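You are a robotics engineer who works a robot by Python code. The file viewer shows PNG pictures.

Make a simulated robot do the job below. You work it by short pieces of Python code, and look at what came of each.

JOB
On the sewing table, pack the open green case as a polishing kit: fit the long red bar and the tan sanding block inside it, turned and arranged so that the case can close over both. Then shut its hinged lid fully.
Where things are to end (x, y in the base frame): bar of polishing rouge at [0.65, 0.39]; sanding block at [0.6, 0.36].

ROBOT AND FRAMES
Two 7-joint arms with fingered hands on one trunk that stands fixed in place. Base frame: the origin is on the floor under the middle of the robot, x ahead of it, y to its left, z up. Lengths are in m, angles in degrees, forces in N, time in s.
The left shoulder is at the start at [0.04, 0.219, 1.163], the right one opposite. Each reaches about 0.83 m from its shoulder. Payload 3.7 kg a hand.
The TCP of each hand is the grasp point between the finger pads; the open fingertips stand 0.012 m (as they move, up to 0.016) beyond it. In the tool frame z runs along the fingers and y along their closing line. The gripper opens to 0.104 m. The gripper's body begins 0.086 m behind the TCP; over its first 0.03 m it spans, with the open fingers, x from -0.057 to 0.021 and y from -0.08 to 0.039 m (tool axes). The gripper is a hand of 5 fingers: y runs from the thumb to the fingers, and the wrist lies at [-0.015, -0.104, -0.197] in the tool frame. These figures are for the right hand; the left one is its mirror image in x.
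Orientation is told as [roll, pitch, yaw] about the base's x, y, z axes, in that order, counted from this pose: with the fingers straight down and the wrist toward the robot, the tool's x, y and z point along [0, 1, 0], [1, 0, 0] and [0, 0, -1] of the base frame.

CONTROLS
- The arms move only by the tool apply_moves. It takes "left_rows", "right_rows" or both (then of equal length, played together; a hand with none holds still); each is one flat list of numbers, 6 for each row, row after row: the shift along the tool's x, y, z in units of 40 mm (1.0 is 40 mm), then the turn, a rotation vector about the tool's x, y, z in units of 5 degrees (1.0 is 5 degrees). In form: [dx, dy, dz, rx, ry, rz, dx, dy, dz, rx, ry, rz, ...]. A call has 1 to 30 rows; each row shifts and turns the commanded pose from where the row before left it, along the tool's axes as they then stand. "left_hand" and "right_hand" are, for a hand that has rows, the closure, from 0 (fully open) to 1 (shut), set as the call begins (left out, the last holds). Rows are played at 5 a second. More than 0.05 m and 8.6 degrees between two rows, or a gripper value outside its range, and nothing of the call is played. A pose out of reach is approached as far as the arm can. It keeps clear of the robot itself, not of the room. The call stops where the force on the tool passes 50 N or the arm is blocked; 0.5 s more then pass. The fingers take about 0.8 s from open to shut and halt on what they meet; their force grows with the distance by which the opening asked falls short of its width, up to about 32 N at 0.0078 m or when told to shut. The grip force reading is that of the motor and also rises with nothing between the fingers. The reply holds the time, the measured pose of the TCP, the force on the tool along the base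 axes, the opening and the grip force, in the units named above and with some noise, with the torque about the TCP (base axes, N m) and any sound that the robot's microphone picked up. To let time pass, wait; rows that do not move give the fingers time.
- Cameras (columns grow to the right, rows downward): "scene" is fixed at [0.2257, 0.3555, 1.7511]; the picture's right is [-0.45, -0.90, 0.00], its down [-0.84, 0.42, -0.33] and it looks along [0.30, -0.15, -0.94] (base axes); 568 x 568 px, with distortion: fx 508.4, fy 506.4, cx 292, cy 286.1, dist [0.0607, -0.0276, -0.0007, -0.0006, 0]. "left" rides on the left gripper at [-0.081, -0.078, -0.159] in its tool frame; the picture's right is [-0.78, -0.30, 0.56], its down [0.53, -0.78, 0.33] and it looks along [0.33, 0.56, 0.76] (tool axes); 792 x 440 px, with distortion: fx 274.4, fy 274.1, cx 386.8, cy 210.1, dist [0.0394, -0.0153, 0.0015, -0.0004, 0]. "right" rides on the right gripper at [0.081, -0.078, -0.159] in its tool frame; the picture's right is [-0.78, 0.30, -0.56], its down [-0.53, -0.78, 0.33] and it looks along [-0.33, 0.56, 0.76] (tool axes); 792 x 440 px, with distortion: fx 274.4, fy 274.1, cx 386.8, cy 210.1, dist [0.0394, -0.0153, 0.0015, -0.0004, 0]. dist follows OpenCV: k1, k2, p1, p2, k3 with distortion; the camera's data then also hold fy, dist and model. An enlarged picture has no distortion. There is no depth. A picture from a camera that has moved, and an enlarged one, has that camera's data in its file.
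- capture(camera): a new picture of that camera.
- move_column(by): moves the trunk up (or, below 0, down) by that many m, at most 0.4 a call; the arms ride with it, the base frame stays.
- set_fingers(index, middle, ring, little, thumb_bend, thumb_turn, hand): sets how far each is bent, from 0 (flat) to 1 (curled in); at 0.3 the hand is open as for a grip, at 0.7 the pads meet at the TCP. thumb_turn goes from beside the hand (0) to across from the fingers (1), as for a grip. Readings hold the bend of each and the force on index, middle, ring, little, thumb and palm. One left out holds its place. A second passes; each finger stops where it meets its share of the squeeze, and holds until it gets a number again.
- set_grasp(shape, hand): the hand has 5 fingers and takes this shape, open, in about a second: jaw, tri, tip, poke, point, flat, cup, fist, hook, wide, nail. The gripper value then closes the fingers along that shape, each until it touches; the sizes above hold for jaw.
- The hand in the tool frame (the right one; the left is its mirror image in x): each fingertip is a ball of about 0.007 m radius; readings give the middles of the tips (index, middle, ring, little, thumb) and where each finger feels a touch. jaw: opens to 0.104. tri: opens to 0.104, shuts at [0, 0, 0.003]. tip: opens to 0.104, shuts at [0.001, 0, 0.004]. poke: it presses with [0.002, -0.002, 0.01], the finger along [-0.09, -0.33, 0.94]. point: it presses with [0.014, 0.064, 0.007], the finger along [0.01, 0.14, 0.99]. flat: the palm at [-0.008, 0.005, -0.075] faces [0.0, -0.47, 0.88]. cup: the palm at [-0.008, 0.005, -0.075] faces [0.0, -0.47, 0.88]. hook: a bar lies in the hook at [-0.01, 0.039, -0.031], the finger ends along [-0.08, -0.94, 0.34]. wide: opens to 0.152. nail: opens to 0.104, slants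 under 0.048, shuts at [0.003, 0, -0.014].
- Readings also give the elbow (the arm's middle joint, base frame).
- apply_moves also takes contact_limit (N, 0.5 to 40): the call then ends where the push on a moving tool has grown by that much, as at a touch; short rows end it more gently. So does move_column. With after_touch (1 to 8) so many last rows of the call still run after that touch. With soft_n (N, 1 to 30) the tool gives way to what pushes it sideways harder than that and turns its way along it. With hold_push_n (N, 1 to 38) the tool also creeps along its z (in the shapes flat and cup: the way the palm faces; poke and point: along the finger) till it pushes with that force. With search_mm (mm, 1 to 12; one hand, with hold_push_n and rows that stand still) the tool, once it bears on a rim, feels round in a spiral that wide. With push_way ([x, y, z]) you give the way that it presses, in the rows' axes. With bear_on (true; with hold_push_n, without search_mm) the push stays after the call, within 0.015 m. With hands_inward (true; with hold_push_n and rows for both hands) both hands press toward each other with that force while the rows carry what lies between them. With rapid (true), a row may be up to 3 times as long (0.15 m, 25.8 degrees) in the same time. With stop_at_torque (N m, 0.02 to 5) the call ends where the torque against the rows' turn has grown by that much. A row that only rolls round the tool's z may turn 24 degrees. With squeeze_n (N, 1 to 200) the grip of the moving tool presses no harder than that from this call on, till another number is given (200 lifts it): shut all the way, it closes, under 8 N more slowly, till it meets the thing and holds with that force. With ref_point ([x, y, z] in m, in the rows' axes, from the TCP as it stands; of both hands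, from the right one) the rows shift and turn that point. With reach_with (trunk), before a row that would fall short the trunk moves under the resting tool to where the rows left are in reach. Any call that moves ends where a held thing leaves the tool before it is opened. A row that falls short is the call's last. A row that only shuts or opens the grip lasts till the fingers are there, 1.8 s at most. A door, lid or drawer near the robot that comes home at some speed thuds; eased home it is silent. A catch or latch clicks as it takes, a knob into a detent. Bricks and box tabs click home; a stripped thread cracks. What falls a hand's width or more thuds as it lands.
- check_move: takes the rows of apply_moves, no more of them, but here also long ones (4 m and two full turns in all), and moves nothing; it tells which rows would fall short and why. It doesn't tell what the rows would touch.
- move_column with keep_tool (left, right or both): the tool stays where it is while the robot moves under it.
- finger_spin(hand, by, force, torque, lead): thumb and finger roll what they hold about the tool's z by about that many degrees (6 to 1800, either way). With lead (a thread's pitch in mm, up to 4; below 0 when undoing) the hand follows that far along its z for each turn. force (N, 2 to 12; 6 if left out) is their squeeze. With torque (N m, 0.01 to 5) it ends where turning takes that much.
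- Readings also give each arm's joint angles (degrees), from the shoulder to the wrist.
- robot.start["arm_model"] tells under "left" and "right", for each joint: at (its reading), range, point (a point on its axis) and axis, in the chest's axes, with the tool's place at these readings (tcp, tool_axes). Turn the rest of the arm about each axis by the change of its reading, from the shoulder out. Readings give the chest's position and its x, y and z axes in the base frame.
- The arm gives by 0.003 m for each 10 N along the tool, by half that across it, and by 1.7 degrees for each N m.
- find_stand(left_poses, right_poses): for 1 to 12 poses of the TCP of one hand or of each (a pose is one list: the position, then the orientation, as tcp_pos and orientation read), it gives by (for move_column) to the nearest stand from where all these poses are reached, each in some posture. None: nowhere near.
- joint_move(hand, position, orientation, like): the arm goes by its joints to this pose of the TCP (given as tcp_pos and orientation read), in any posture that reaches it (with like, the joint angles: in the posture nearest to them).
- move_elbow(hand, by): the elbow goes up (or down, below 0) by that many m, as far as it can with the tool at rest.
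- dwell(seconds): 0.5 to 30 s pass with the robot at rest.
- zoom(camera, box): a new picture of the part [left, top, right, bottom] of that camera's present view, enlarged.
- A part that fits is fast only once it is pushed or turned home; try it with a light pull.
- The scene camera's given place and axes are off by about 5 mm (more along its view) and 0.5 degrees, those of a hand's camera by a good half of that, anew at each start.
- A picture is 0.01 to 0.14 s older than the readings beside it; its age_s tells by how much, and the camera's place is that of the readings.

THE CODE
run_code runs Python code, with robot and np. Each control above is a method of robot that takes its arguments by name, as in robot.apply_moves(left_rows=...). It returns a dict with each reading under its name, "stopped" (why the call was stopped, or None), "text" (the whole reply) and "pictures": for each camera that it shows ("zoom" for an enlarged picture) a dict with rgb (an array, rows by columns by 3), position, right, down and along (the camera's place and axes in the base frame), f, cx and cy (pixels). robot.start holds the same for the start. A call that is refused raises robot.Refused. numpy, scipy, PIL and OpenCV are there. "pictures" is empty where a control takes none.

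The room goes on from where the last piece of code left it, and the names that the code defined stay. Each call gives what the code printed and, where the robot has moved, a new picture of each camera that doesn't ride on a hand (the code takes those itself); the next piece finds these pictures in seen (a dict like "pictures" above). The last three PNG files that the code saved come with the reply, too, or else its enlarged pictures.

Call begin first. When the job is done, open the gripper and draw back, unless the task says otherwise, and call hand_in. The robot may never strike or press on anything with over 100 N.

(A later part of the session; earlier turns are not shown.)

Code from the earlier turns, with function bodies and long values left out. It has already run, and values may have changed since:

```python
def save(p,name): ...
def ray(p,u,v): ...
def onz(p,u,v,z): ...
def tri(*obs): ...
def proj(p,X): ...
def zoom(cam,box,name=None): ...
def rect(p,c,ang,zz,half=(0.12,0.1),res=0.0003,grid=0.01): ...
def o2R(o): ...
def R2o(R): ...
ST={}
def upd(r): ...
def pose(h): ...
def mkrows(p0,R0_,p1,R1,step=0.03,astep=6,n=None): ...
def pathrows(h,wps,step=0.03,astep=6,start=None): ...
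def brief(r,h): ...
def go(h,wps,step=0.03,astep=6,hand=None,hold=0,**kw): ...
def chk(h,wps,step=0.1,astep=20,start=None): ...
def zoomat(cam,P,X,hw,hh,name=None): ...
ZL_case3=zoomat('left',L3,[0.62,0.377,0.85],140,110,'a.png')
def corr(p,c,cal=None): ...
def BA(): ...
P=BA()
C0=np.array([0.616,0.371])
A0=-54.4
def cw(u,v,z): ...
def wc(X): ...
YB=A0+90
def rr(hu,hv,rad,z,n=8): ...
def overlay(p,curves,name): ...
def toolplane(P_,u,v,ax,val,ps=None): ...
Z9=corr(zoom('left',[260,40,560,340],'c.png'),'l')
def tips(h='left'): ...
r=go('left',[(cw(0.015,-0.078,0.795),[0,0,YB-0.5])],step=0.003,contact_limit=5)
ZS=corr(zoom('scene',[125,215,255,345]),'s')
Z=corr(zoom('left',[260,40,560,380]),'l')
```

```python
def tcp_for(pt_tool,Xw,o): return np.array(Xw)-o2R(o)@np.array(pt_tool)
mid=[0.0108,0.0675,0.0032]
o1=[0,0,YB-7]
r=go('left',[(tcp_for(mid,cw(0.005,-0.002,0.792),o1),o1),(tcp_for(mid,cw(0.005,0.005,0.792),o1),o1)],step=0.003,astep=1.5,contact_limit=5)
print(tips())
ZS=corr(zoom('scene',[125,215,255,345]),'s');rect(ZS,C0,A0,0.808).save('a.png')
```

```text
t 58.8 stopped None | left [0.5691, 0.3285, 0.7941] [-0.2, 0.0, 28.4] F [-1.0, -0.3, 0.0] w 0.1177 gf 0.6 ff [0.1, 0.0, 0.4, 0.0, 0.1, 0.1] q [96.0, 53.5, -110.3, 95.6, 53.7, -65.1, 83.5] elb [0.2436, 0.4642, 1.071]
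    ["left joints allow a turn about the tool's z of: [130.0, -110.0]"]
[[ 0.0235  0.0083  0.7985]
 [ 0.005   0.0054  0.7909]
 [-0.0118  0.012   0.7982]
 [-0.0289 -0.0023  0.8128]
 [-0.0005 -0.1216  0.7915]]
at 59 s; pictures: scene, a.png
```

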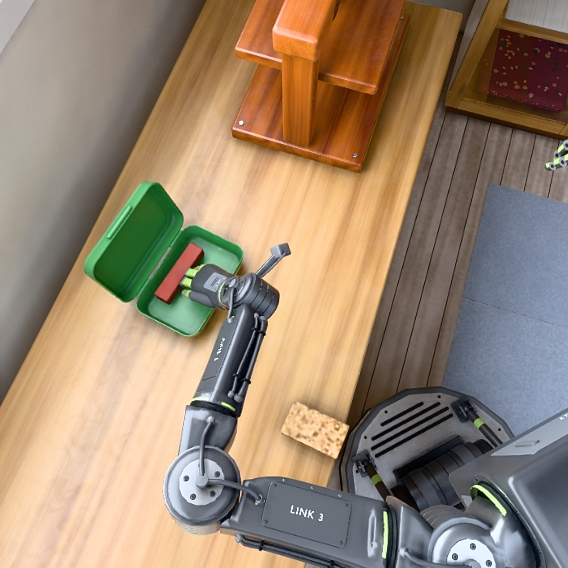

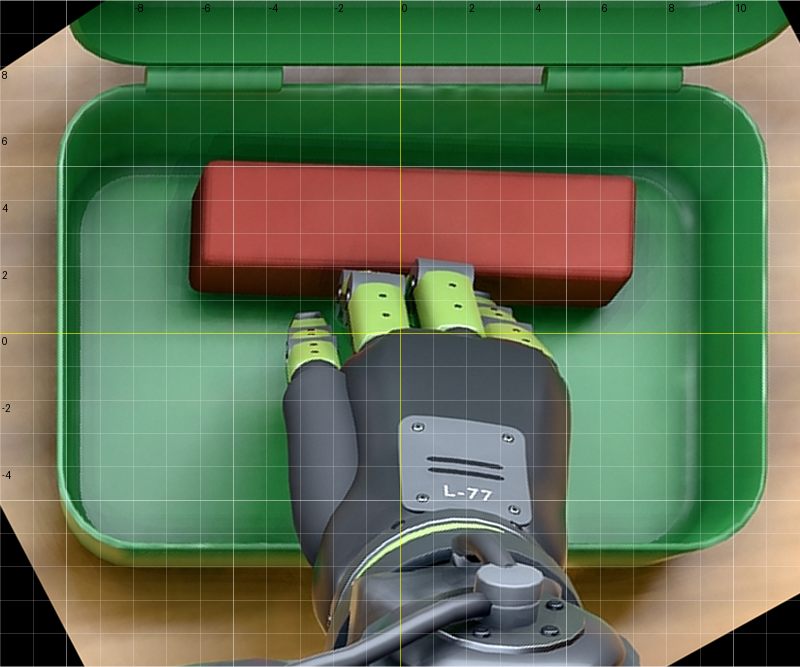

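```python
o1=[0,0,YB-5]
r=go('left',[(tcp_for(mid,cw(0.005,0.0105,0.792),o1),o1)],step=0.002,astep=1,contact_limit=5)
print(tips())
r=go('left',[(tcp_for(mid,cw(0.005,-0.003,0.793),o1),o1),(tcp_for(mid,cw(0.005,-0.01,0.87),o1),o1)],step=0.008)
r=go('left',[([0.46,0.30,0.92],[0,0,0])],step=0.02)
ZS=corr(zoom('scene',[125,215,255,345]),'s');rect(ZS,C0,A0,0.808).save('a.png')
```

```text
t 59.9 stopped None | left [0.5733, 0.329, 0.7961] [0.2, 0.0, 30.7] F [-0.5, 0.1, 0.5] w 0.1179 gf 0.1 ff [0.0, 0.1, 0.0, 0.0, 0.0, 0.1] q [95.8, 52.0, -110.0, 93.9, 54.1, -66.9, 84.8] elb [0.251, 0.4581, 1.0709]
    ["left joints allow a turn about the tool's z of: [130.0, -110.0]"]
[[ 0.0237  0.0131  0.7998]
 [ 0.0043  0.009   0.7929]
 [-0.0136  0.0124  0.7998]
 [-0.0291 -0.0001  0.8152]
 [ 0.0039 -0.1181  0.7935]]
t 63.3 stopped None | left [0.5618, 0.3182, 0.8721] [0.2, 0.1, 30.6] F [0.5, 0.1, 0.0] w 0.118 gf 0.1 ff [0.1, 0.0, 0.1, 0.1, 0.1, 0.0] q [103.3, 53.9, -106.0, 99.1, 60.1, -75.8, 81.0] elb [0.2383, 0.4622, 1.1025]
    ["left joints allow a turn about the tool's z of: [150.0, -120.0]"]
t 65.1 stopped None | left [0.458, 0.3009, 0.9192] [0.0, -0.6, -0.4] F [-0.1, 0.3, 0.3] w 0.118 gf 0.1 ff [0.0, 0.0, 0.1, 0.1, 0.0, 0.0] q [112.7, 74.1, -103.5, 122.1, 70.9, -68.9, 51.8] elb [0.1385, 0.5174, 1.0946]
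    ["left joints allow a turn about the tool's z of: [200.0, -140.0]"]
at 65 s; pictures: scene, a.png
```

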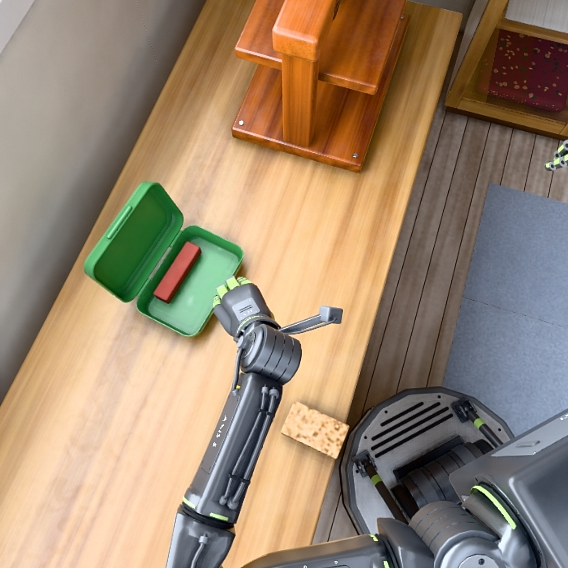

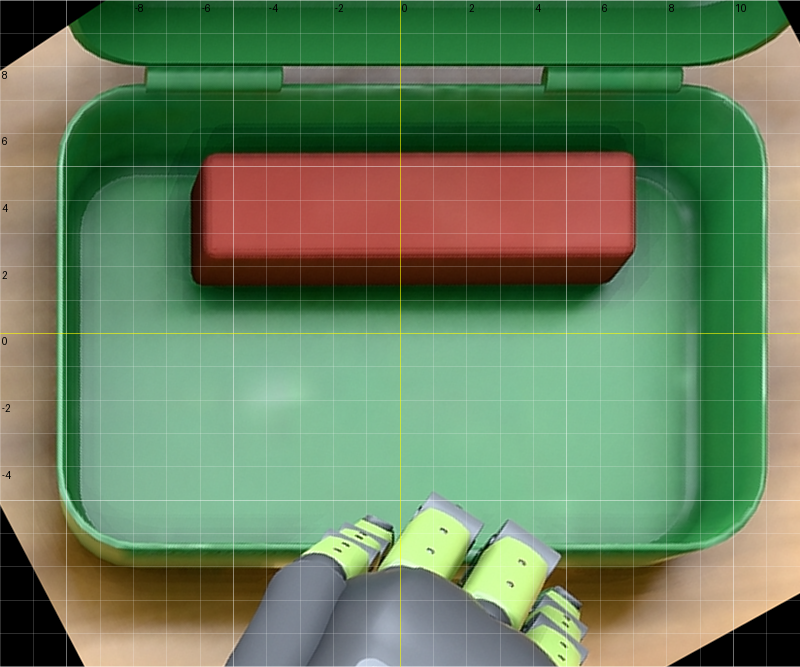

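```python
KC=np.array([0.2539,0.2855,0.0]);YK=-141.2
def kp(z): return [KC[0],KC[1],z]
print(robot.find_stand(left_poses=[kp(0.795)+[0,0,YK],kp(0.86)+[0,0,YK]])['text'])
print(robot.find_stand(left_poses=[list(cw(0,-0.02,0.795))+[0,0,A0],list(cw(0,-0.02,0.87))+[0,0,A0]])['text'])
print(robot.find_stand(left_poses=[kp(0.795)+[0,0,YK],kp(0.86)+[0,0,YK],list(cw(0,-0.02,0.795))+[0,0,A0],list(cw(0,-0.02,0.87))+[0,0,A0]])['text'])
chk('left',[([0.40,0.33,0.90],[0,0,-70]),(kp(0.87),[0,0,YK]),(kp(0.795),[0,0,YK]),(kp(0.87),[0,0,YK]),(cw(0,-0.02,0.87),[0,0,A0]),(cw(0,-0.02,0.795),[0,0,A0])])
```

```text
by: 0.0
by: 0.0
by: 0.0
every row is in reach
left fingertips at the last pose, as now bent (base frame): [[0.636, 0.296, 0.799], [0.647, 0.31, 0.792], [0.663, 0.319, 0.799], [0.666, 0.339, 0.814], [0.564, 0.407, 0.793]]
at 65 s; pictures: scene
```

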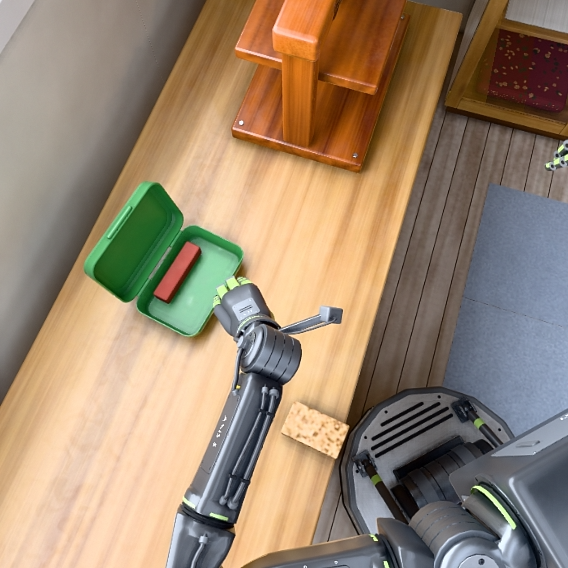

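```python
r=upd(robot.set_grasp(shape='wide',hand='left'));brief(r,'left');print(r['left_fingertips'],r['left_bend'])
for c in (0.12,0.22,0.3,0.1):
    r=upd(robot.apply_moves(left_rows=[0]*6*3,left_hand=c));print(c,r['left_gripper_width'],r['left_fingertips'],r['left_bend'])
r=go('left',[([0.40,0.33,0.90],[0,0,-70]),(kp(0.87),[0,0,YK])],step=0.02,astep=5)
L10=corr(robot.capture(camera='left')['pictures']['left'],'l');save(L10,'b.png')
```

```text
t 66.0 stopped None | left [0.4581, 0.3009, 0.9191] [0.0, -0.5, -0.2] F [-0.3, 0.3, 0.3] w 0.1489 gf 0.0 ff [0.0, 0.0, 0.0, 0.0, 0.0, 0.1] q [112.7, 74.0, -103.5, 122.1, 70.9, -68.9, 51.9] elb [0.1382, 0.5178, 1.092]
[[-0.0058, 0.0817, -0.0146], [0.0107, 0.0828, -0.0123], [0.0273, 0.082, -0.0155], [0.0446, 0.0741, -0.0335], [-0.0004, -0.0811, -0.0128]] [0.14, 0.16, 0.14, 0.05, 0.0, 1.0]
0.12 0.1331 [[-0.0066, 0.0734, -0.0065], [0.0114, 0.0743, -0.005], [0.0276, 0.0741, -0.0092], [0.0424, 0.0699, -0.0297], [0.0002, -0.0733, -0.0064]] [0.22, 0.22, 0.2, 0.11, 0.0, 1.0]
0.22 0.1189 [[-0.0059, 0.0663, -0.0002], [0.0107, 0.0672, -0.0004], [0.0268, 0.0678, -0.0048], [0.0432, 0.0637, -0.0235], [-0.0001, -0.0664, -0.0026]] [0.27, 0.26, 0.25, 0.21, 0.07, 0.97]
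0.3 0.1054 [[-0.0064, 0.0602, 0.0032], [0.0113, 0.0603, 0.0033], [0.0265, 0.0612, -0.0003], [0.0427, 0.0581, -0.0196], [0.0004, -0.0607, 0.0016]] [0.29, 0.29, 0.29, 0.29, 0.29, 0.97]
0.1 0.1366 [[-0.0056, 0.0749, -0.0079], [0.0106, 0.0752, -0.0066], [0.0272, 0.076, -0.0098], [0.0431, 0.0701, -0.0303], [-0.0002, -0.0758, -0.0082]] [0.2, 0.21, 0.19, 0.11, 0.0, 1.0]
t 78.3 stopped None | left [0.2548, 0.283, 0.873] [-0.2, -0.1, -141.2] F [0.1, 1.3, 0.7] w 0.1366 gf 0.1 ff [0.0, 0.0, 0.1, 0.0, 0.1, 0.0] q [98.3, 78.7, -98.1, 122.9, 128.2, -93.8, -96.1] elb [0.1191, 0.5251, 1.0745]
    ["left joints allow a turn about the tool's z of: [110.0, -80.0]"]
at 78 s; pictures: scene, b.png
```

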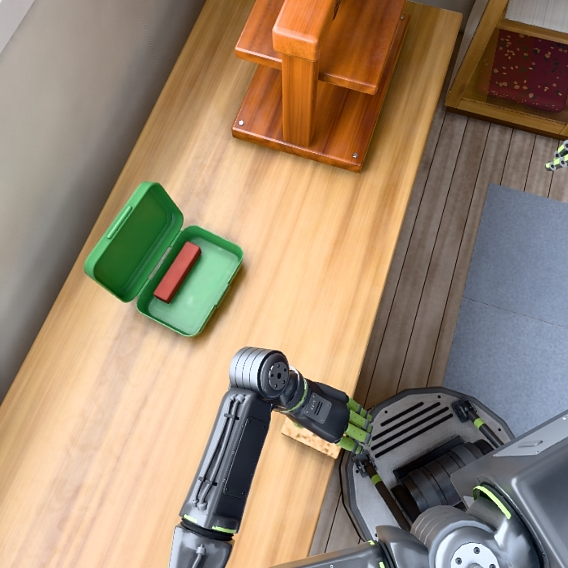

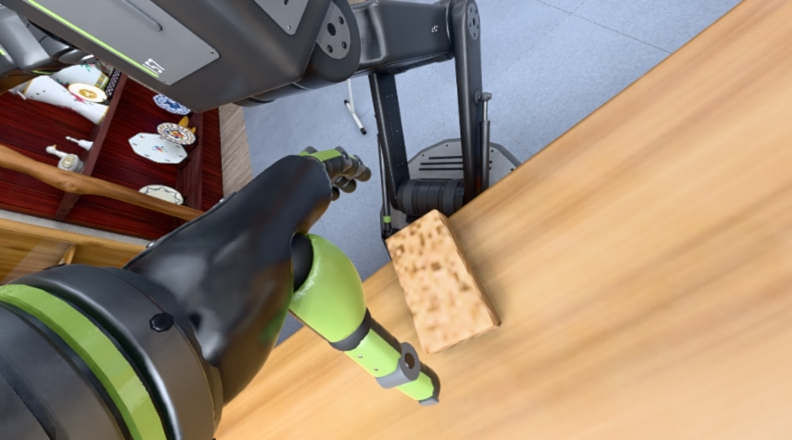

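```python
Z=corr(zoom('left',[350,190,540,370]),'l')
overlay(Z,[np.array([P[n] for n in('blkFR','blkNR','blkNL','blkFL','blkFR')])],'a.png')
rect(Z,KC,38.8,0.805,half=(0.08,0.06),res=0.0002).save('b.png')
```

```text
at 78 s; pictures: a.png, b.png
```

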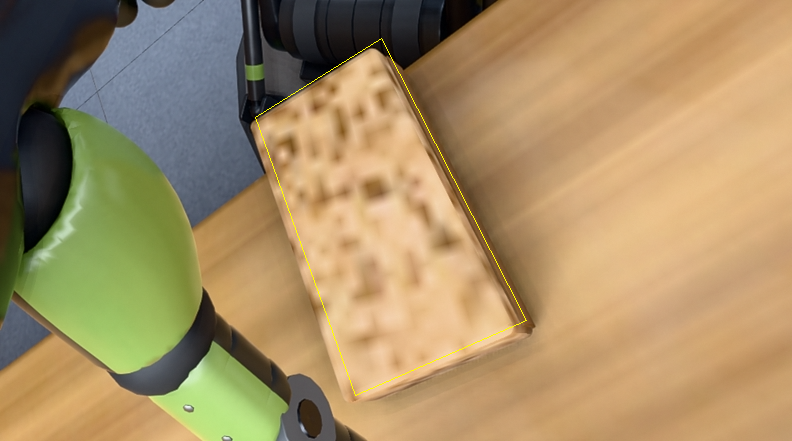

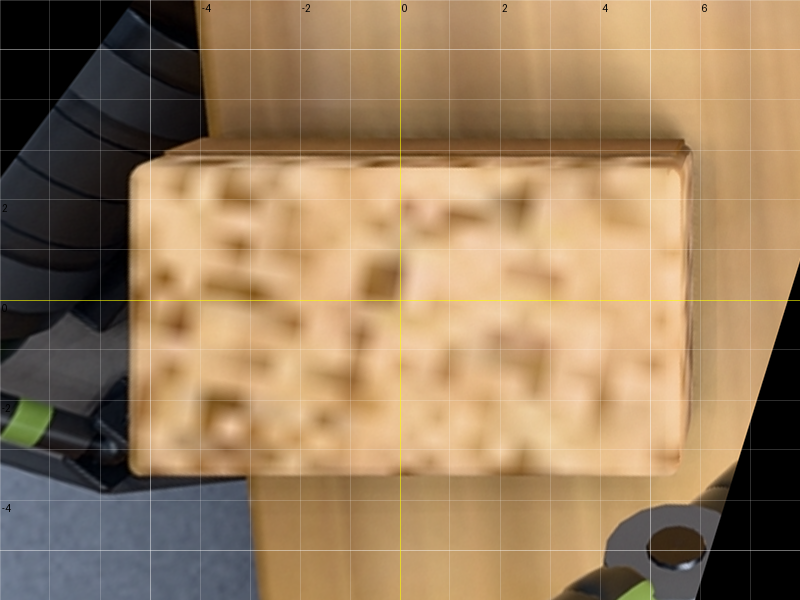

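```python
K2=KC+0.001*np.array([0.779,0.627,0])
r=go('left',[([K2[0],K2[1],0.83],[0,0,YK])],step=0.01)
r=go('left',[([K2[0],K2[1],0.796],[0,0,YK])],step=0.005,contact_limit=3)
p,R=pose('left');print([p+R@np.array(t) for t in r['left_fingertips']])
L11=corr(robot.capture(camera='left')['pictures']['left'],'l');save(L11,'b.png')
for u,v in []: pass
rect(L11,KC,38.8,0.806,half=(0.1,0.06),res=0.00025).save('a.png')
```

```text
t 79.7 stopped None | left [0.2543, 0.2873, 0.8284] [-0.2, -0.1, -141.2] F [-0.1, 0.2, 0.3] w 0.1366 gf 0.1 ff [0.0, 0.1, 0.1, 0.0, 0.0, 0.1] q [92.4, 78.7, -100.7, 122.2, 122.6, -88.9, -100.3] elb [0.1198, 0.5234, 1.0643]
    ["left joints allow a turn about the tool's z of: [110.0, -90.0]"]
t 81.6 stopped None | left [0.2546, 0.2862, 0.7976] [0.2, 0.0, -141.2] F [-0.1, 0.2, -0.6] w 0.1366 gf 0.1 ff [0.2, 0.1, 0.0, 0.0, 0.0, 0.0] q [88.2, 78.0, -102.4, 121.3, 119.0, -84.6, -102.8] elb [0.1264, 0.5268, 1.0597]
    ["left joints allow a turn about the tool's z of: [120.0, -90.0]"]
[array([0.1927, 0.2437, 0.8055]), array([0.2026, 0.2308, 0.8042]), array([0.2124, 0.2174, 0.8075]), array([0.2269, 0.2088, 0.8281]), array([0.3135, 0.3339, 0.8058])]
at 82 s; pictures: scene, b.png, a.png
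```

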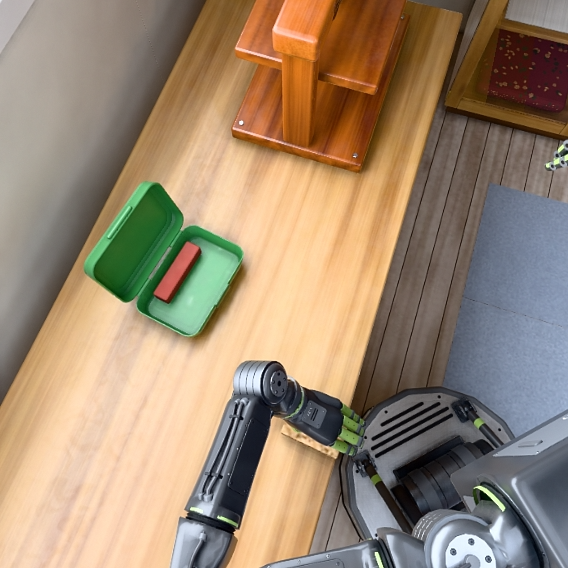

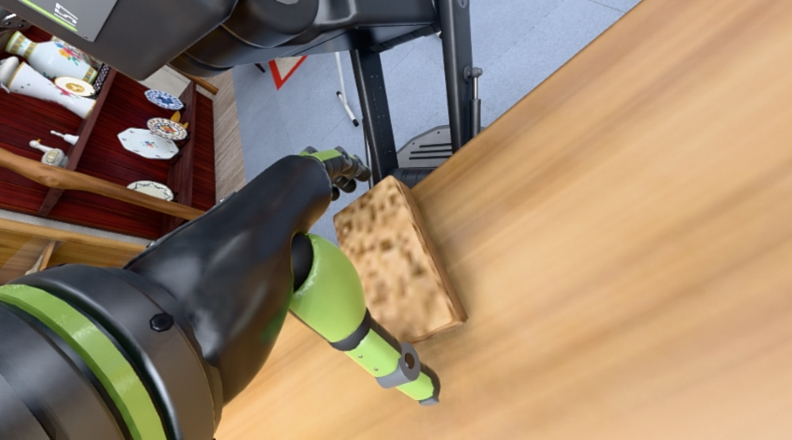

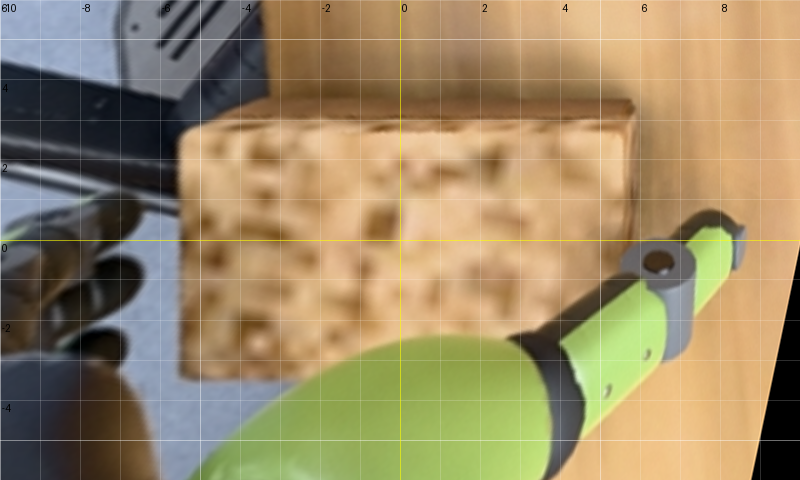

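```python
r=go('left',[([K2[0],K2[1],0.7935],[0,0,YK])],step=0.003,contact_limit=3)
r=upd(robot.apply_moves(left_rows=[0]*6*3,left_hand=0.22));brief(r,'left')
r=upd(robot.apply_moves(left_rows=[0]*6*6,left_hand=0.37,squeeze_n=12));brief(r,'left');print(r['left_fingertips'],r['left_bend'])
L12=corr(robot.capture(camera='left')['pictures']['left'],'l');save(L12,'a.png')
```

```text
t 82.5 stopped None | left [0.254, 0.2858, 0.7925] [0.2, 0.0, -141.2] F [0.3, 1.3, 0.3] w 0.1366 gf 0.0 ff [0.1, 0.0, 0.0, 0.1, 0.1, 0.0] q [87.5, 77.9, -102.7, 121.2, 118.5, -83.9, -103.2] elb [0.1261, 0.5235, 1.0572]
    ["left joints allow a turn about the tool's z of: [120.0, -90.0]"]
t 84.1 stopped None | left [0.2541, 0.286, 0.7926] [0.2, 0.0, -141.2] F [-1.7, 0.1, 0.0] w 0.1163 gf 0.0 ff [0.1, 0.0, 0.0, 0.1, 0.2, 0.1] q [87.5, 77.9, -102.7, 121.2, 118.5, -83.9, -103.2] elb [0.1261, 0.5235, 1.0572]
    ["left joints allow a turn about the tool's z of: [120.0, -90.0]"]
t 85.5 stopped None | left [0.254, 0.2869, 0.7945] [0.2, 0.1, -141.2] F [0.0, 0.1, 2.7] w 0.113 gf 12.2 ff [10.1, 1.0, 4.2, 0.0, 16.4, 0.1] q [87.6, 77.9, -102.6, 121.3, 118.4, -84.0, -103.0] elb [0.127, 0.5264, 1.0575]
    ["left joints allow a turn about the tool's z of: [120.0, -90.0]"]
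[[-0.0063, 0.0639, -0.0015], [0.0109, 0.0615, 0.0011], [0.0281, 0.0607, 0.0003], [0.0423, 0.0566, -0.0189], [0.0002, -0.0615, 0.0005]] [0.28, 0.29, 0.29, 0.31, 0.38, 0.97]
at 86 s; pictures: scene, a.png
```

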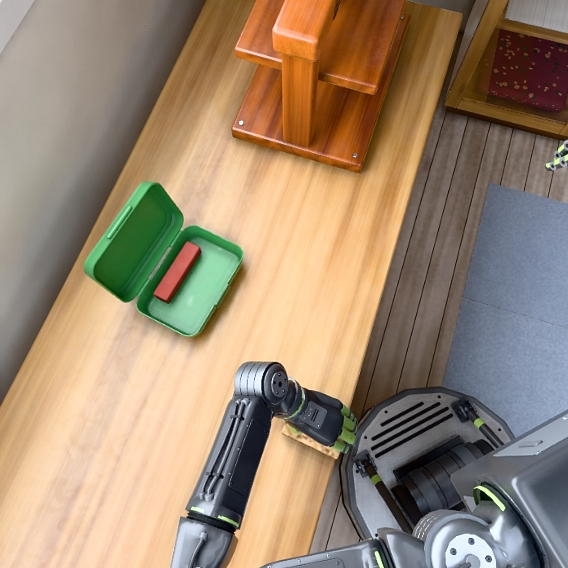

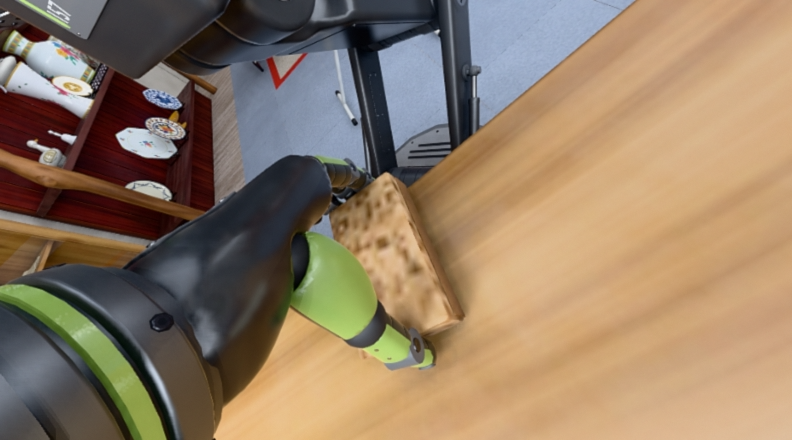

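```python
p,_=pose('left')
r=go('left',[(p+[0,0,0.012],None),(p+[0.05,0.03,0.025],None)],step=0.006,hold=3)
print(r['left_fingertips'])
L13=corr(robot.capture(camera='left')['pictures']['left'],'l');save(L13,'a.png')
```

```text
t 88.8 stopped None | left [0.3048, 0.3165, 0.8176] [0.2, 0.1, -141.2] F [-0.4, -0.1, 0.1] w 0.114 gf 12.5 ff [11.2, 1.7, 3.5, 0.1, 17.3, 0.0] q [90.5, 74.0, -100.5, 108.6, 122.2, -91.8, -108.9] elb [0.1466, 0.521, 1.0651]
    ["left joints allow a turn about the tool's z of: [100.0, -120.0]"]
[[-0.0066, 0.0628, -0.0012], [0.0109, 0.0615, 0.0011], [0.0267, 0.06, -0.0008], [0.0423, 0.0566, -0.0189], [-0.0006, -0.0601, 0.0004]]
at 89 s; pictures: scene, a.png
```

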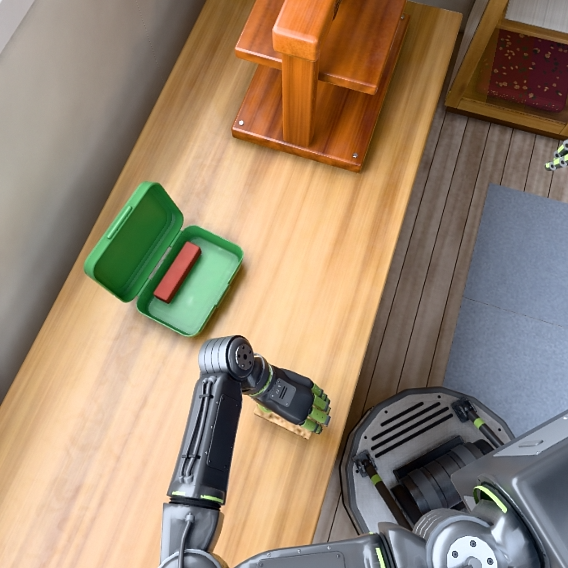

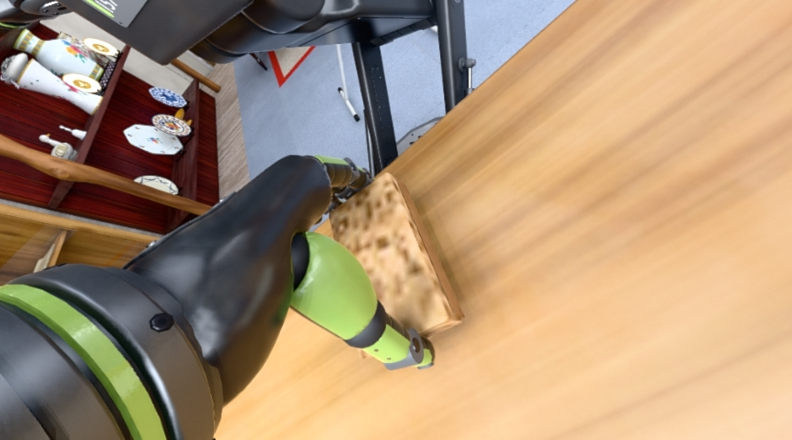

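```python
Z=corr(zoom('left',[310,155,490,375],'c.png'),'l')
print([toolplane(L13,u,v,2,-0.012) for u,v in [(386,172),(456,320),(330,213)]])
r=go('left',[([0.43,0.32,0.85],[0,0,-75]),(cw(0,-0.11,0.87),[0,0,A0]),(cw(0,-0.024,0.865),[0,0,A0])],step=0.015,astep=4,hold=2)
L14=corr(robot.capture(camera='left')['pictures']['left'],'l');overlay(L14,[rr(0.104,0.068,0.024,0.822)],'a.png')
ZS=corr(zoom('scene',[100,190,280,370],'b.png'),'s')
```

```text
[array([-0.0254,  0.0546, -0.012 ]), array([-0.0298, -0.0573, -0.012 ]), array([ 0.0332,  0.0547, -0.012 ])]
t 95.4 stopped None | left [0.5959, 0.3549, 0.8648] [-0.1, 0.2, -54.7] F [1.2, -0.5, -0.7] w 0.1141 gf 11.5 ff [11.8, 1.5, 3.7, 0.1, 18.3, 0.0] q [94.4, 51.3, -99.2, 56.7, 125.9, -64.3, -57.6] elb [0.2529, 0.4535, 1.0781]
    ["left joints allow a turn about the tool's z of: [30.0, -180.0]"]
t 95.9 stopped None | left [0.596, 0.355, 0.8647] [0.0, 0.2, -54.7] F [0.8, 0.2, -0.9] w 0.1141 gf 12.3 ff [11.8, 1.5, 3.7, 0.0, 18.4, 0.0] q [94.4, 51.3, -99.2, 56.7, 125.9, -64.3, -57.5] elb [0.2529, 0.4535, 1.0781]
    ["left joints allow a turn about the tool's z of: [30.0, -180.0]"]
at 96 s; pictures: scene, c.png, a.png, b.png
```

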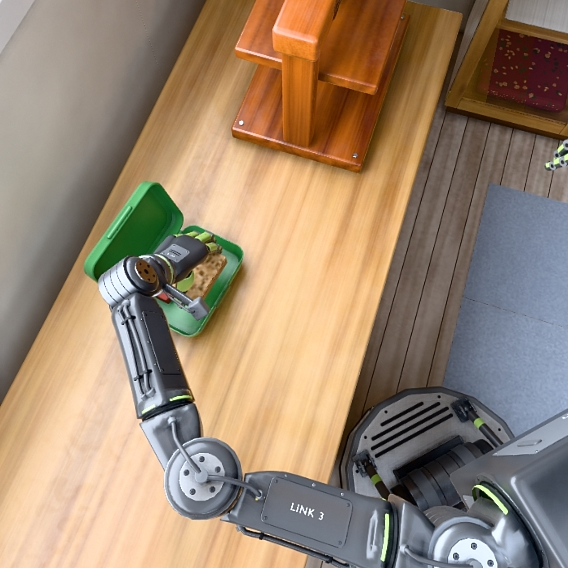

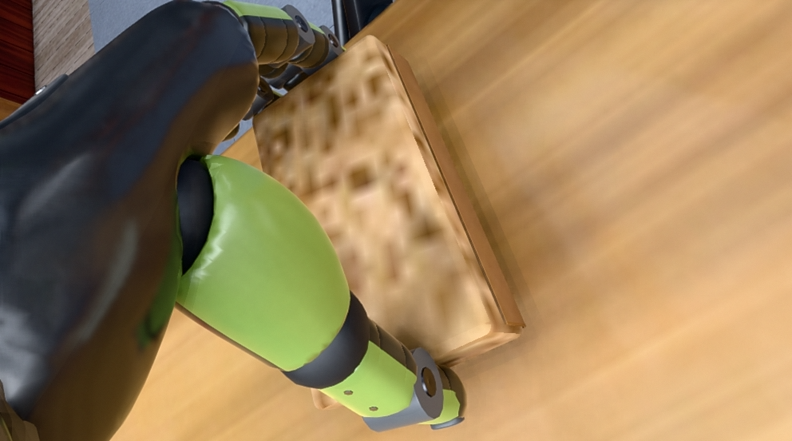

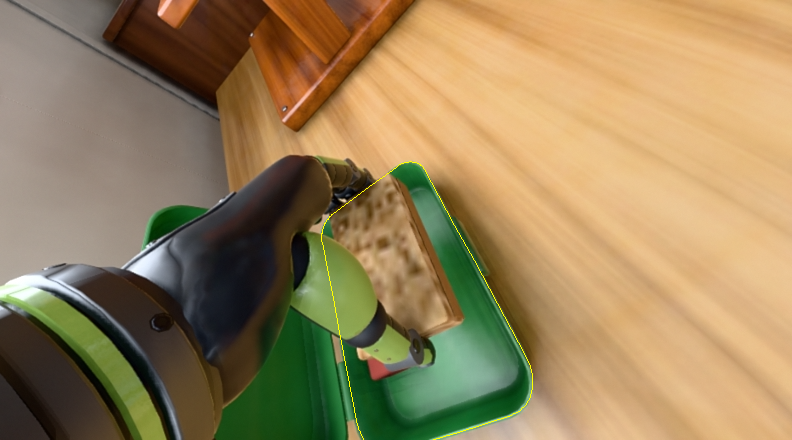

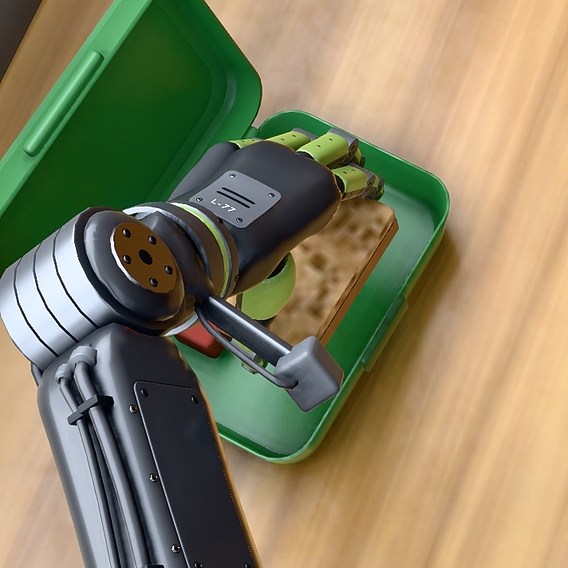

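```python
r=go('left',[(cw(0.001,-0.023,0.845),[0,0,A0])],step=0.007,contact_limit=3,hold=1)
p,R=pose('left');print(wc(p))
Z=corr(zoom('left',[300,120,580,420]),'l');rect(Z,C0,A0,p[2]+0.012).save('a.png')
ZS=corr(zoom('scene',[125,215,255,345]),'s');rect(ZS,C0,A0,p[2]+0.012).save('b.png')
```

```text
t 97.7 stopped None | left [0.5988, 0.3572, 0.8458] [-0.1, 0.2, -54.7] F [0.6, -0.6, -0.3] w 0.1141 gf 12.0 ff [11.6, 1.5, 3.8, 0.0, 18.4, 0.0] q [91.8, 50.6, -98.4, 55.2, 126.1, -63.0, -59.3] elb [0.2585, 0.4509, 1.0688]
    ["left joints allow a turn about the tool's z of: [20.0, -180.0]"]
[ 0.0012 -0.022   0.8458]
at 98 s; pictures: scene, a.png, b.png
```

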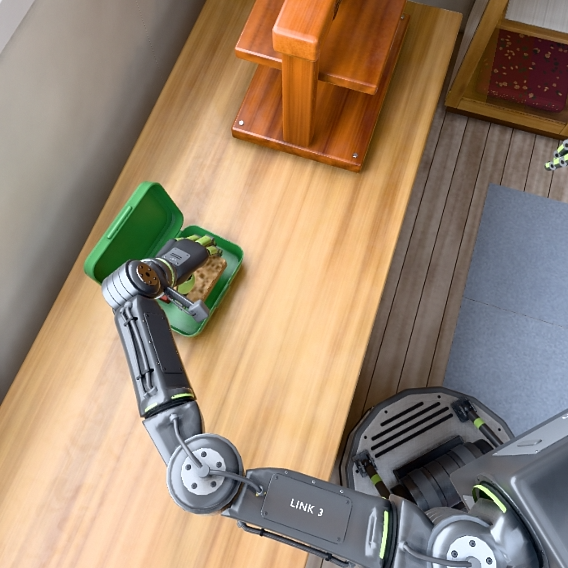

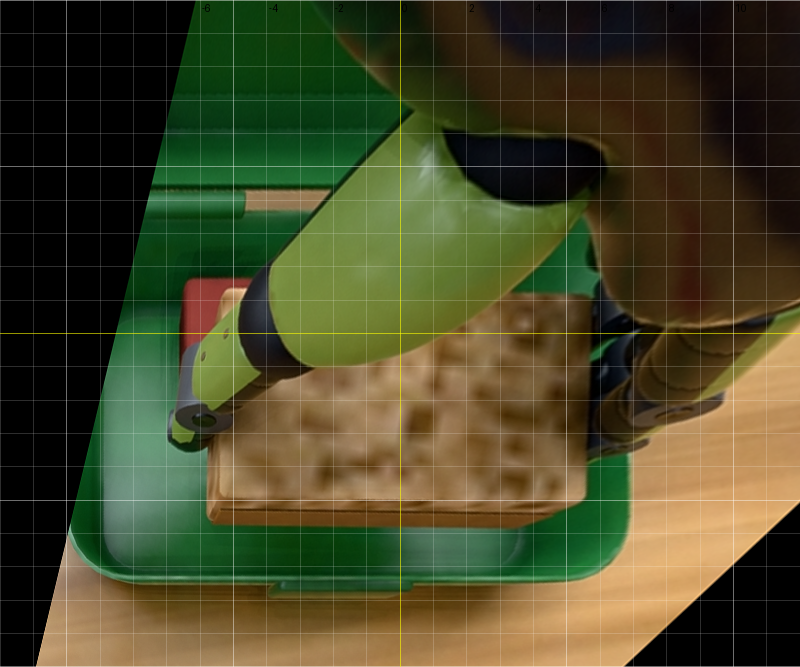

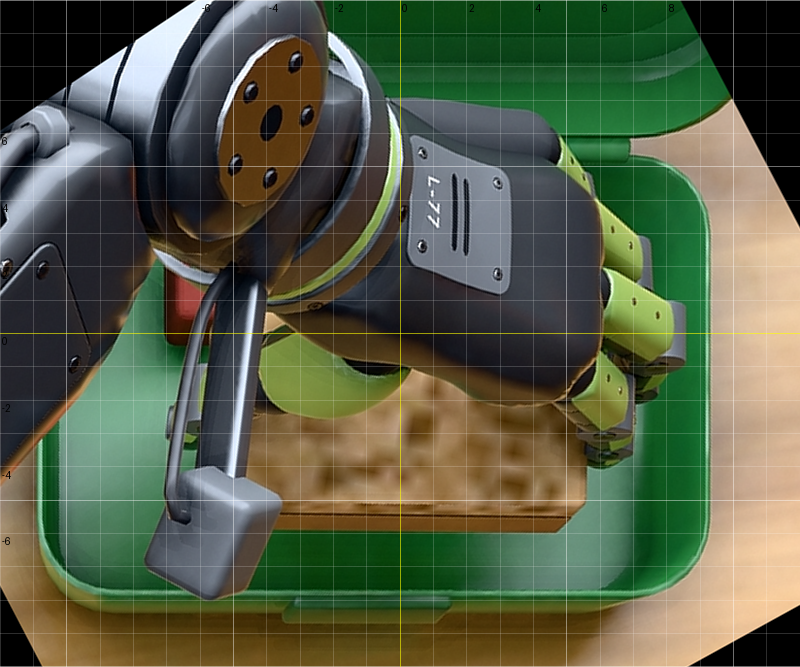

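```python
r=go('left',[(cw(0.0,-0.0225,0.812),[0,0,A0])],step=0.005,contact_limit=3)
if not r['stopped']:
    r=go('left',[(cw(0.0,-0.0225,0.793),[0,0,A0])],step=0.002,contact_limit=3)
p,R=pose('left');print(wc(p));print(tips())
Z=corr(zoom('left',[280,100,620,440],'c.png'),'l');rect(Z,C0,A0,p[2]+0.012).save('a.png')
```

```text
t 99.4 stopped None | left [0.5969, 0.3576, 0.8114] [-0.2, -0.1, -54.3] F [-0.1, 0.2, -1.1] w 0.1122 gf 12.1 ff [10.3, 1.4, 3.4, 0.0, 15.5, 0.0] q [87.2, 50.6, -97.0, 54.7, 126.5, -60.1, -61.6] elb [0.2581, 0.4529, 1.0523]
    ["left joints allow a turn about the tool's z of: [20.0, -180.0]"]
t 102.1 stopped stopped in row 10 (left hand): the force on the tool changed by as much as was asked; the commanded pose now lies on the row's line, as far along as the tool got | left [0.5972, 0.3581, 0.7983] [-0.2, 0.0, -54.3] F [-0.1, 0.0, 0.9] w 0.1115 gf 12.0 ff [9.9, 0.6, 4.1, 0.1, 15.5, 0.0] q [85.3, 50.1, -96.3, 53.8, 126.4, -59.4, -62.6] elb [0.2615, 0.4506, 1.0445]
    ["left joints allow a turn about the tool's z of: [20.0, -180.0]", "stopped in row 10 (left hand): the force on the tool changed by as much as was asked; the commanded pose now lies on the row's line, as far along as the tool got"]
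[-0.0005 -0.0228  0.7983]
[[ 0.0631 -0.0288  0.7982]
 [ 0.0606 -0.0117  0.7963]
 [ 0.0598  0.0046  0.7985]
 [ 0.0561  0.0197  0.8171]
 [-0.0635 -0.0243  0.7978]]
at 102 s; pictures: scene, c.png, a.png
```

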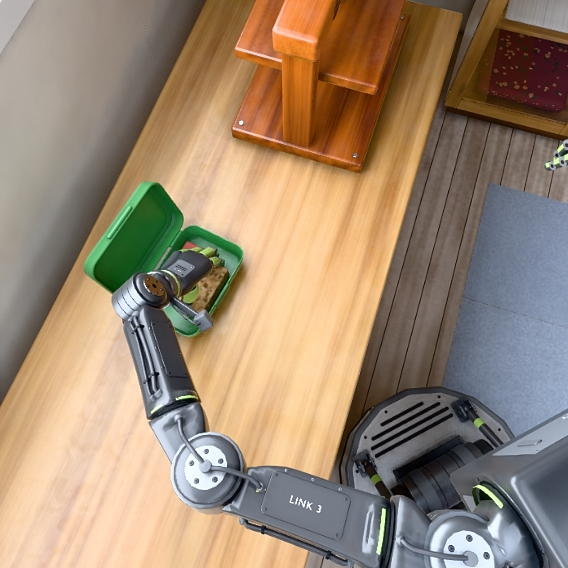

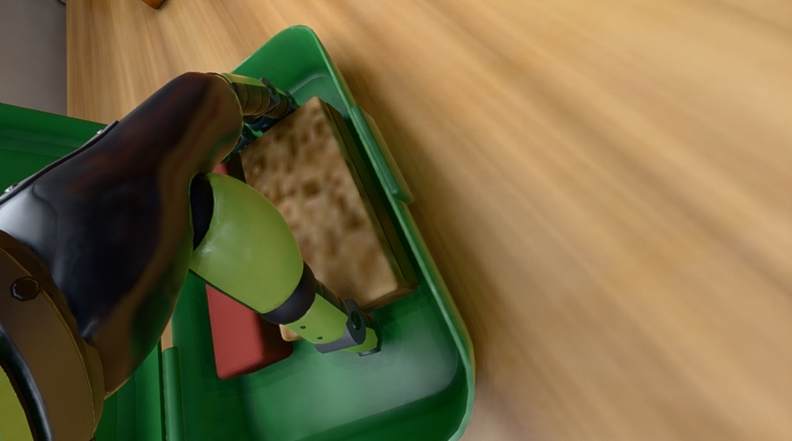

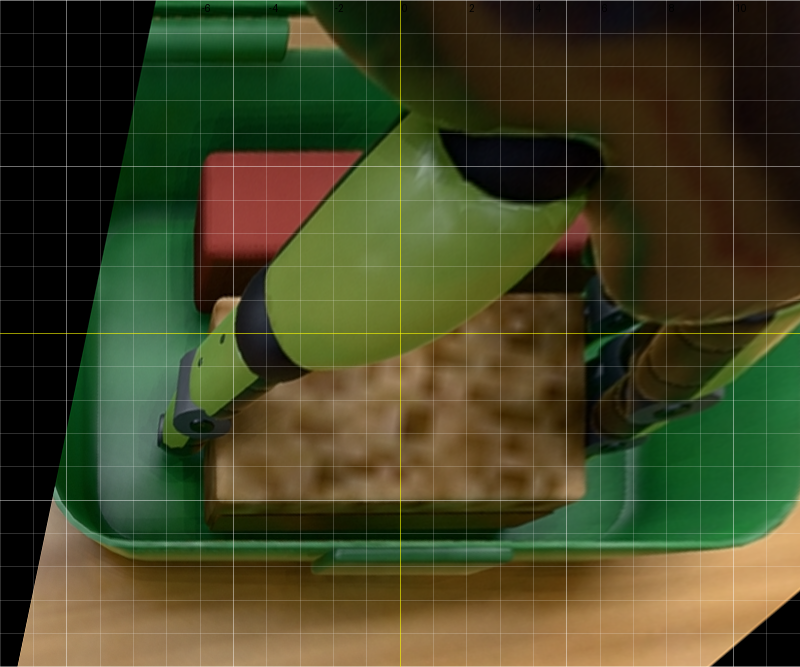

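```python
r=upd(robot.apply_moves(left_rows=[0]*6*4,left_hand=0.16));brief(r,'left');print(tips())
r=go('left',[(cw(0.0,-0.0228,0.86),[0,0,A0])],step=0.007,contact_limit=4)
r=go('left',[(cw(0.0,-0.19,0.91),[0,0,-20])],step=0.02)
ZS=corr(zoom('scene',[70,160,270,360],'b.png'),'s');rect(ZS,C0,A0,0.809).save('a.png')
L15=corr(robot.capture(camera='left')['pictures']['left'],'l');save(L15,'c.png')
```

```text
t 103.6 stopped None | left [0.5972, 0.3584, 0.7979] [-0.2, -0.1, -54.3] F [-0.1, -0.1, 0.2] w 0.1274 gf 0.1 ff [0.1, 0.1, 0.0, 0.0, 0.0, 0.0] q [85.2, 50.2, -96.2, 53.8, 126.6, -59.3, -62.7] elb [0.2563, 0.4499, 1.0425]
    ["left joints allow a turn about the tool's z of: [20.0, -180.0]"]
[[ 0.0703 -0.0291  0.8023]
 [ 0.0708 -0.0114  0.801 ]
 [ 0.0702  0.005   0.8051]
 [ 0.0673  0.0208  0.8244]
 [-0.0715 -0.0228  0.8031]]
t 106.6 stopped None | left [0.5951, 0.3567, 0.8607] [0.2, 0.0, -54.2] F [-0.3, 0.6, 0.2] w 0.1274 gf 0.0 ff [0.0, 0.1, 0.1, 0.0, 0.0, 0.1] q [91.8, 51.7, -94.8, 56.8, 122.9, -64.7, -56.8] elb [0.251, 0.4561, 1.0688]
    ["left joints allow a turn about the tool's z of: [30.0, -180.0]"]
t 108.9 stopped None | left [0.465, 0.2621, 0.9082] [0.4, -0.1, -19.7] F [0.4, -0.4, 0.1] w 0.1273 gf 0.0 ff [0.1, 0.0, 0.1, 0.0, 0.1, 0.0] q [113.5, 70.4, -108.8, 118.9, 78.8, -57.1, 33.3] elb [0.158, 0.512, 1.1051]
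    ["left joints allow a turn about the tool's z of: [190.0, -160.0]"]
at 109 s; pictures: scene, b.png, a.png, c.png
```

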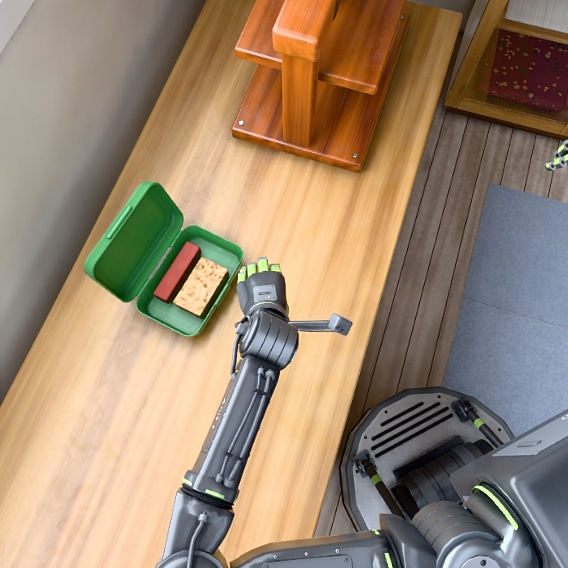

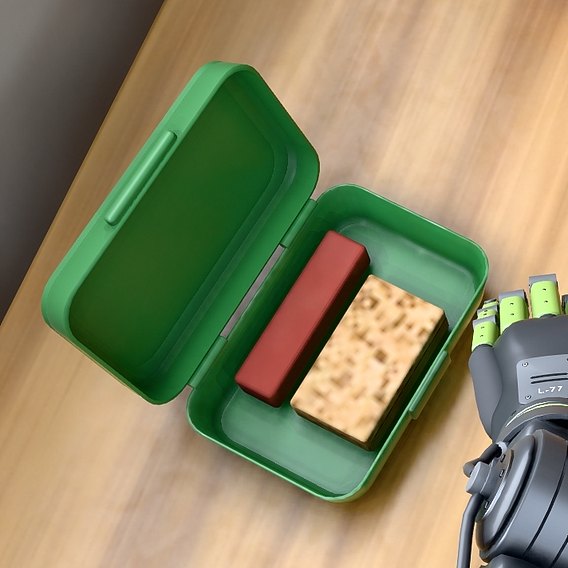

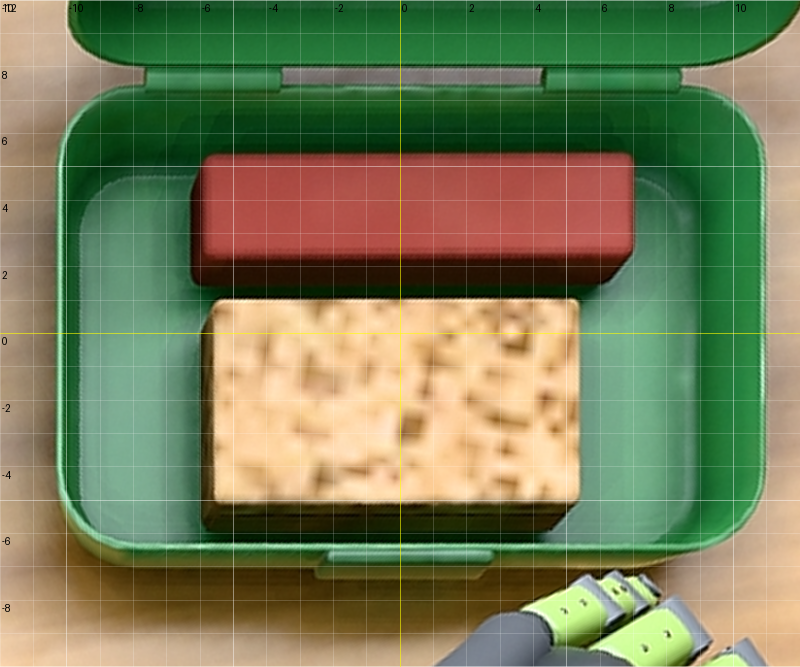

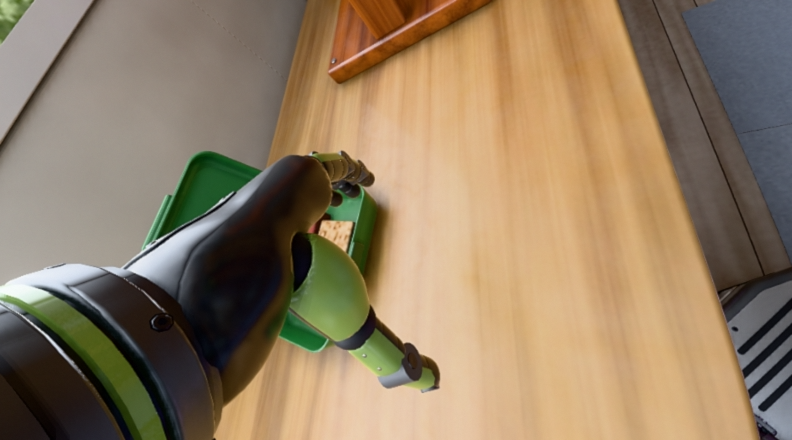

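```python
HV,HZ=0.071,0.823
def lidpt(u,r_,d,th):
    t=np.radians(th);return cw(u,HV-r_*np.cos(t)+d*np.sin(t),HZ+r_*np.sin(t)+d*np.cos(t))
def lidring(th,d,ins=0):
    pts=np.array([wc(x) for x in rr(0.104-ins,0.068-ins,0.024-ins,0)])
    return np.array([lidpt(a,HV-b,d,th) for a,b,_ in pts])
for nm,pic in (('a.png',ZS),('b.png',corr(ZL_case3,'l')),('c.png',Z9)):
    overlay(pic,[lidring(105,0),lidring(105,0.02)],nm)
```

```text
at 109 s; pictures: a.png, b.png, c.png
```

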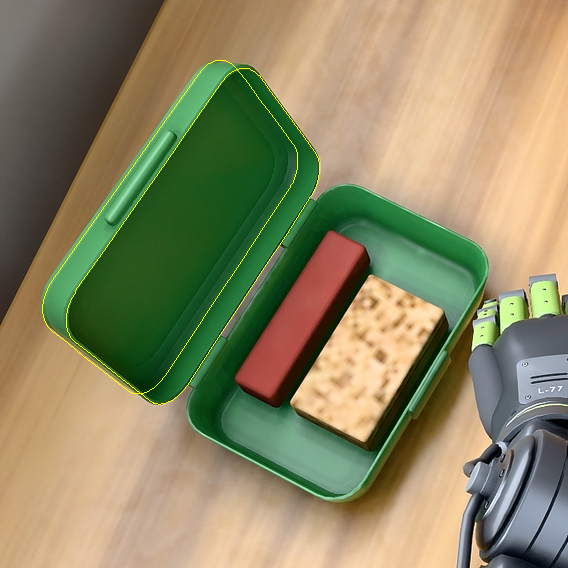

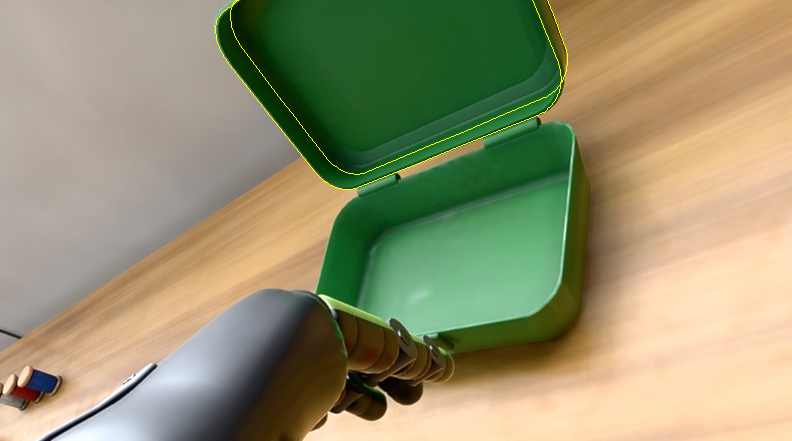

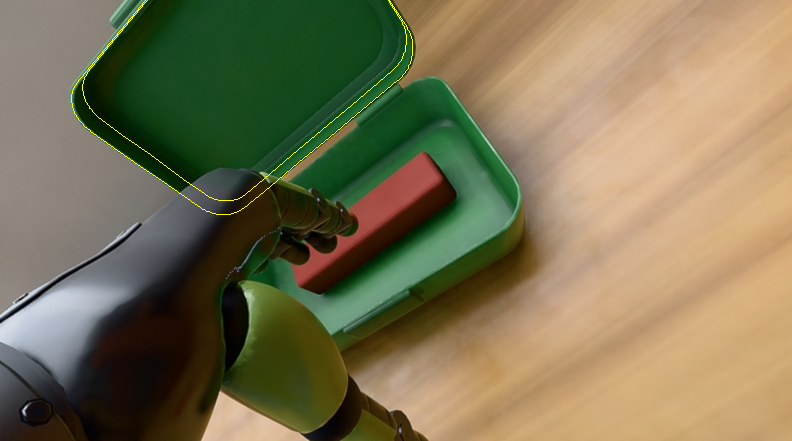

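```python
def phi(th): return float(np.interp(th,[10,20,60,105],[52,50,30,8]))
def lw(th,r_=0.121,d=0.010,u=0.005,ph=None): return (lidpt(u,r_,d,th),[0,-(phi(th) if ph is None else ph),YB])
r=upd(robot.set_grasp(shape='jaw',hand='left'))
pre=[(cw(0.005,-0.1,1.01),[0,-8,YB]),(cw(0.005,0.125,0.995),[0,-8,YB])]
arc=[lw(t) for t in (105,90,75,60,45,30,20,12)]
r=chk('left',pre+arc)
print(robot.find_stand(left_poses=[list(a)+b for a,b in pre+arc])['text'])
```

```text
every row is in reach
left fingertips at the last pose, as now bent (base frame): [[0.618, 0.357, 0.903], [0.609, 0.372, 0.902], [0.596, 0.384, 0.904], [0.574, 0.387, 0.914], [0.554, 0.319, 0.811]]
by: None
at 111 s; pictures: scene
```

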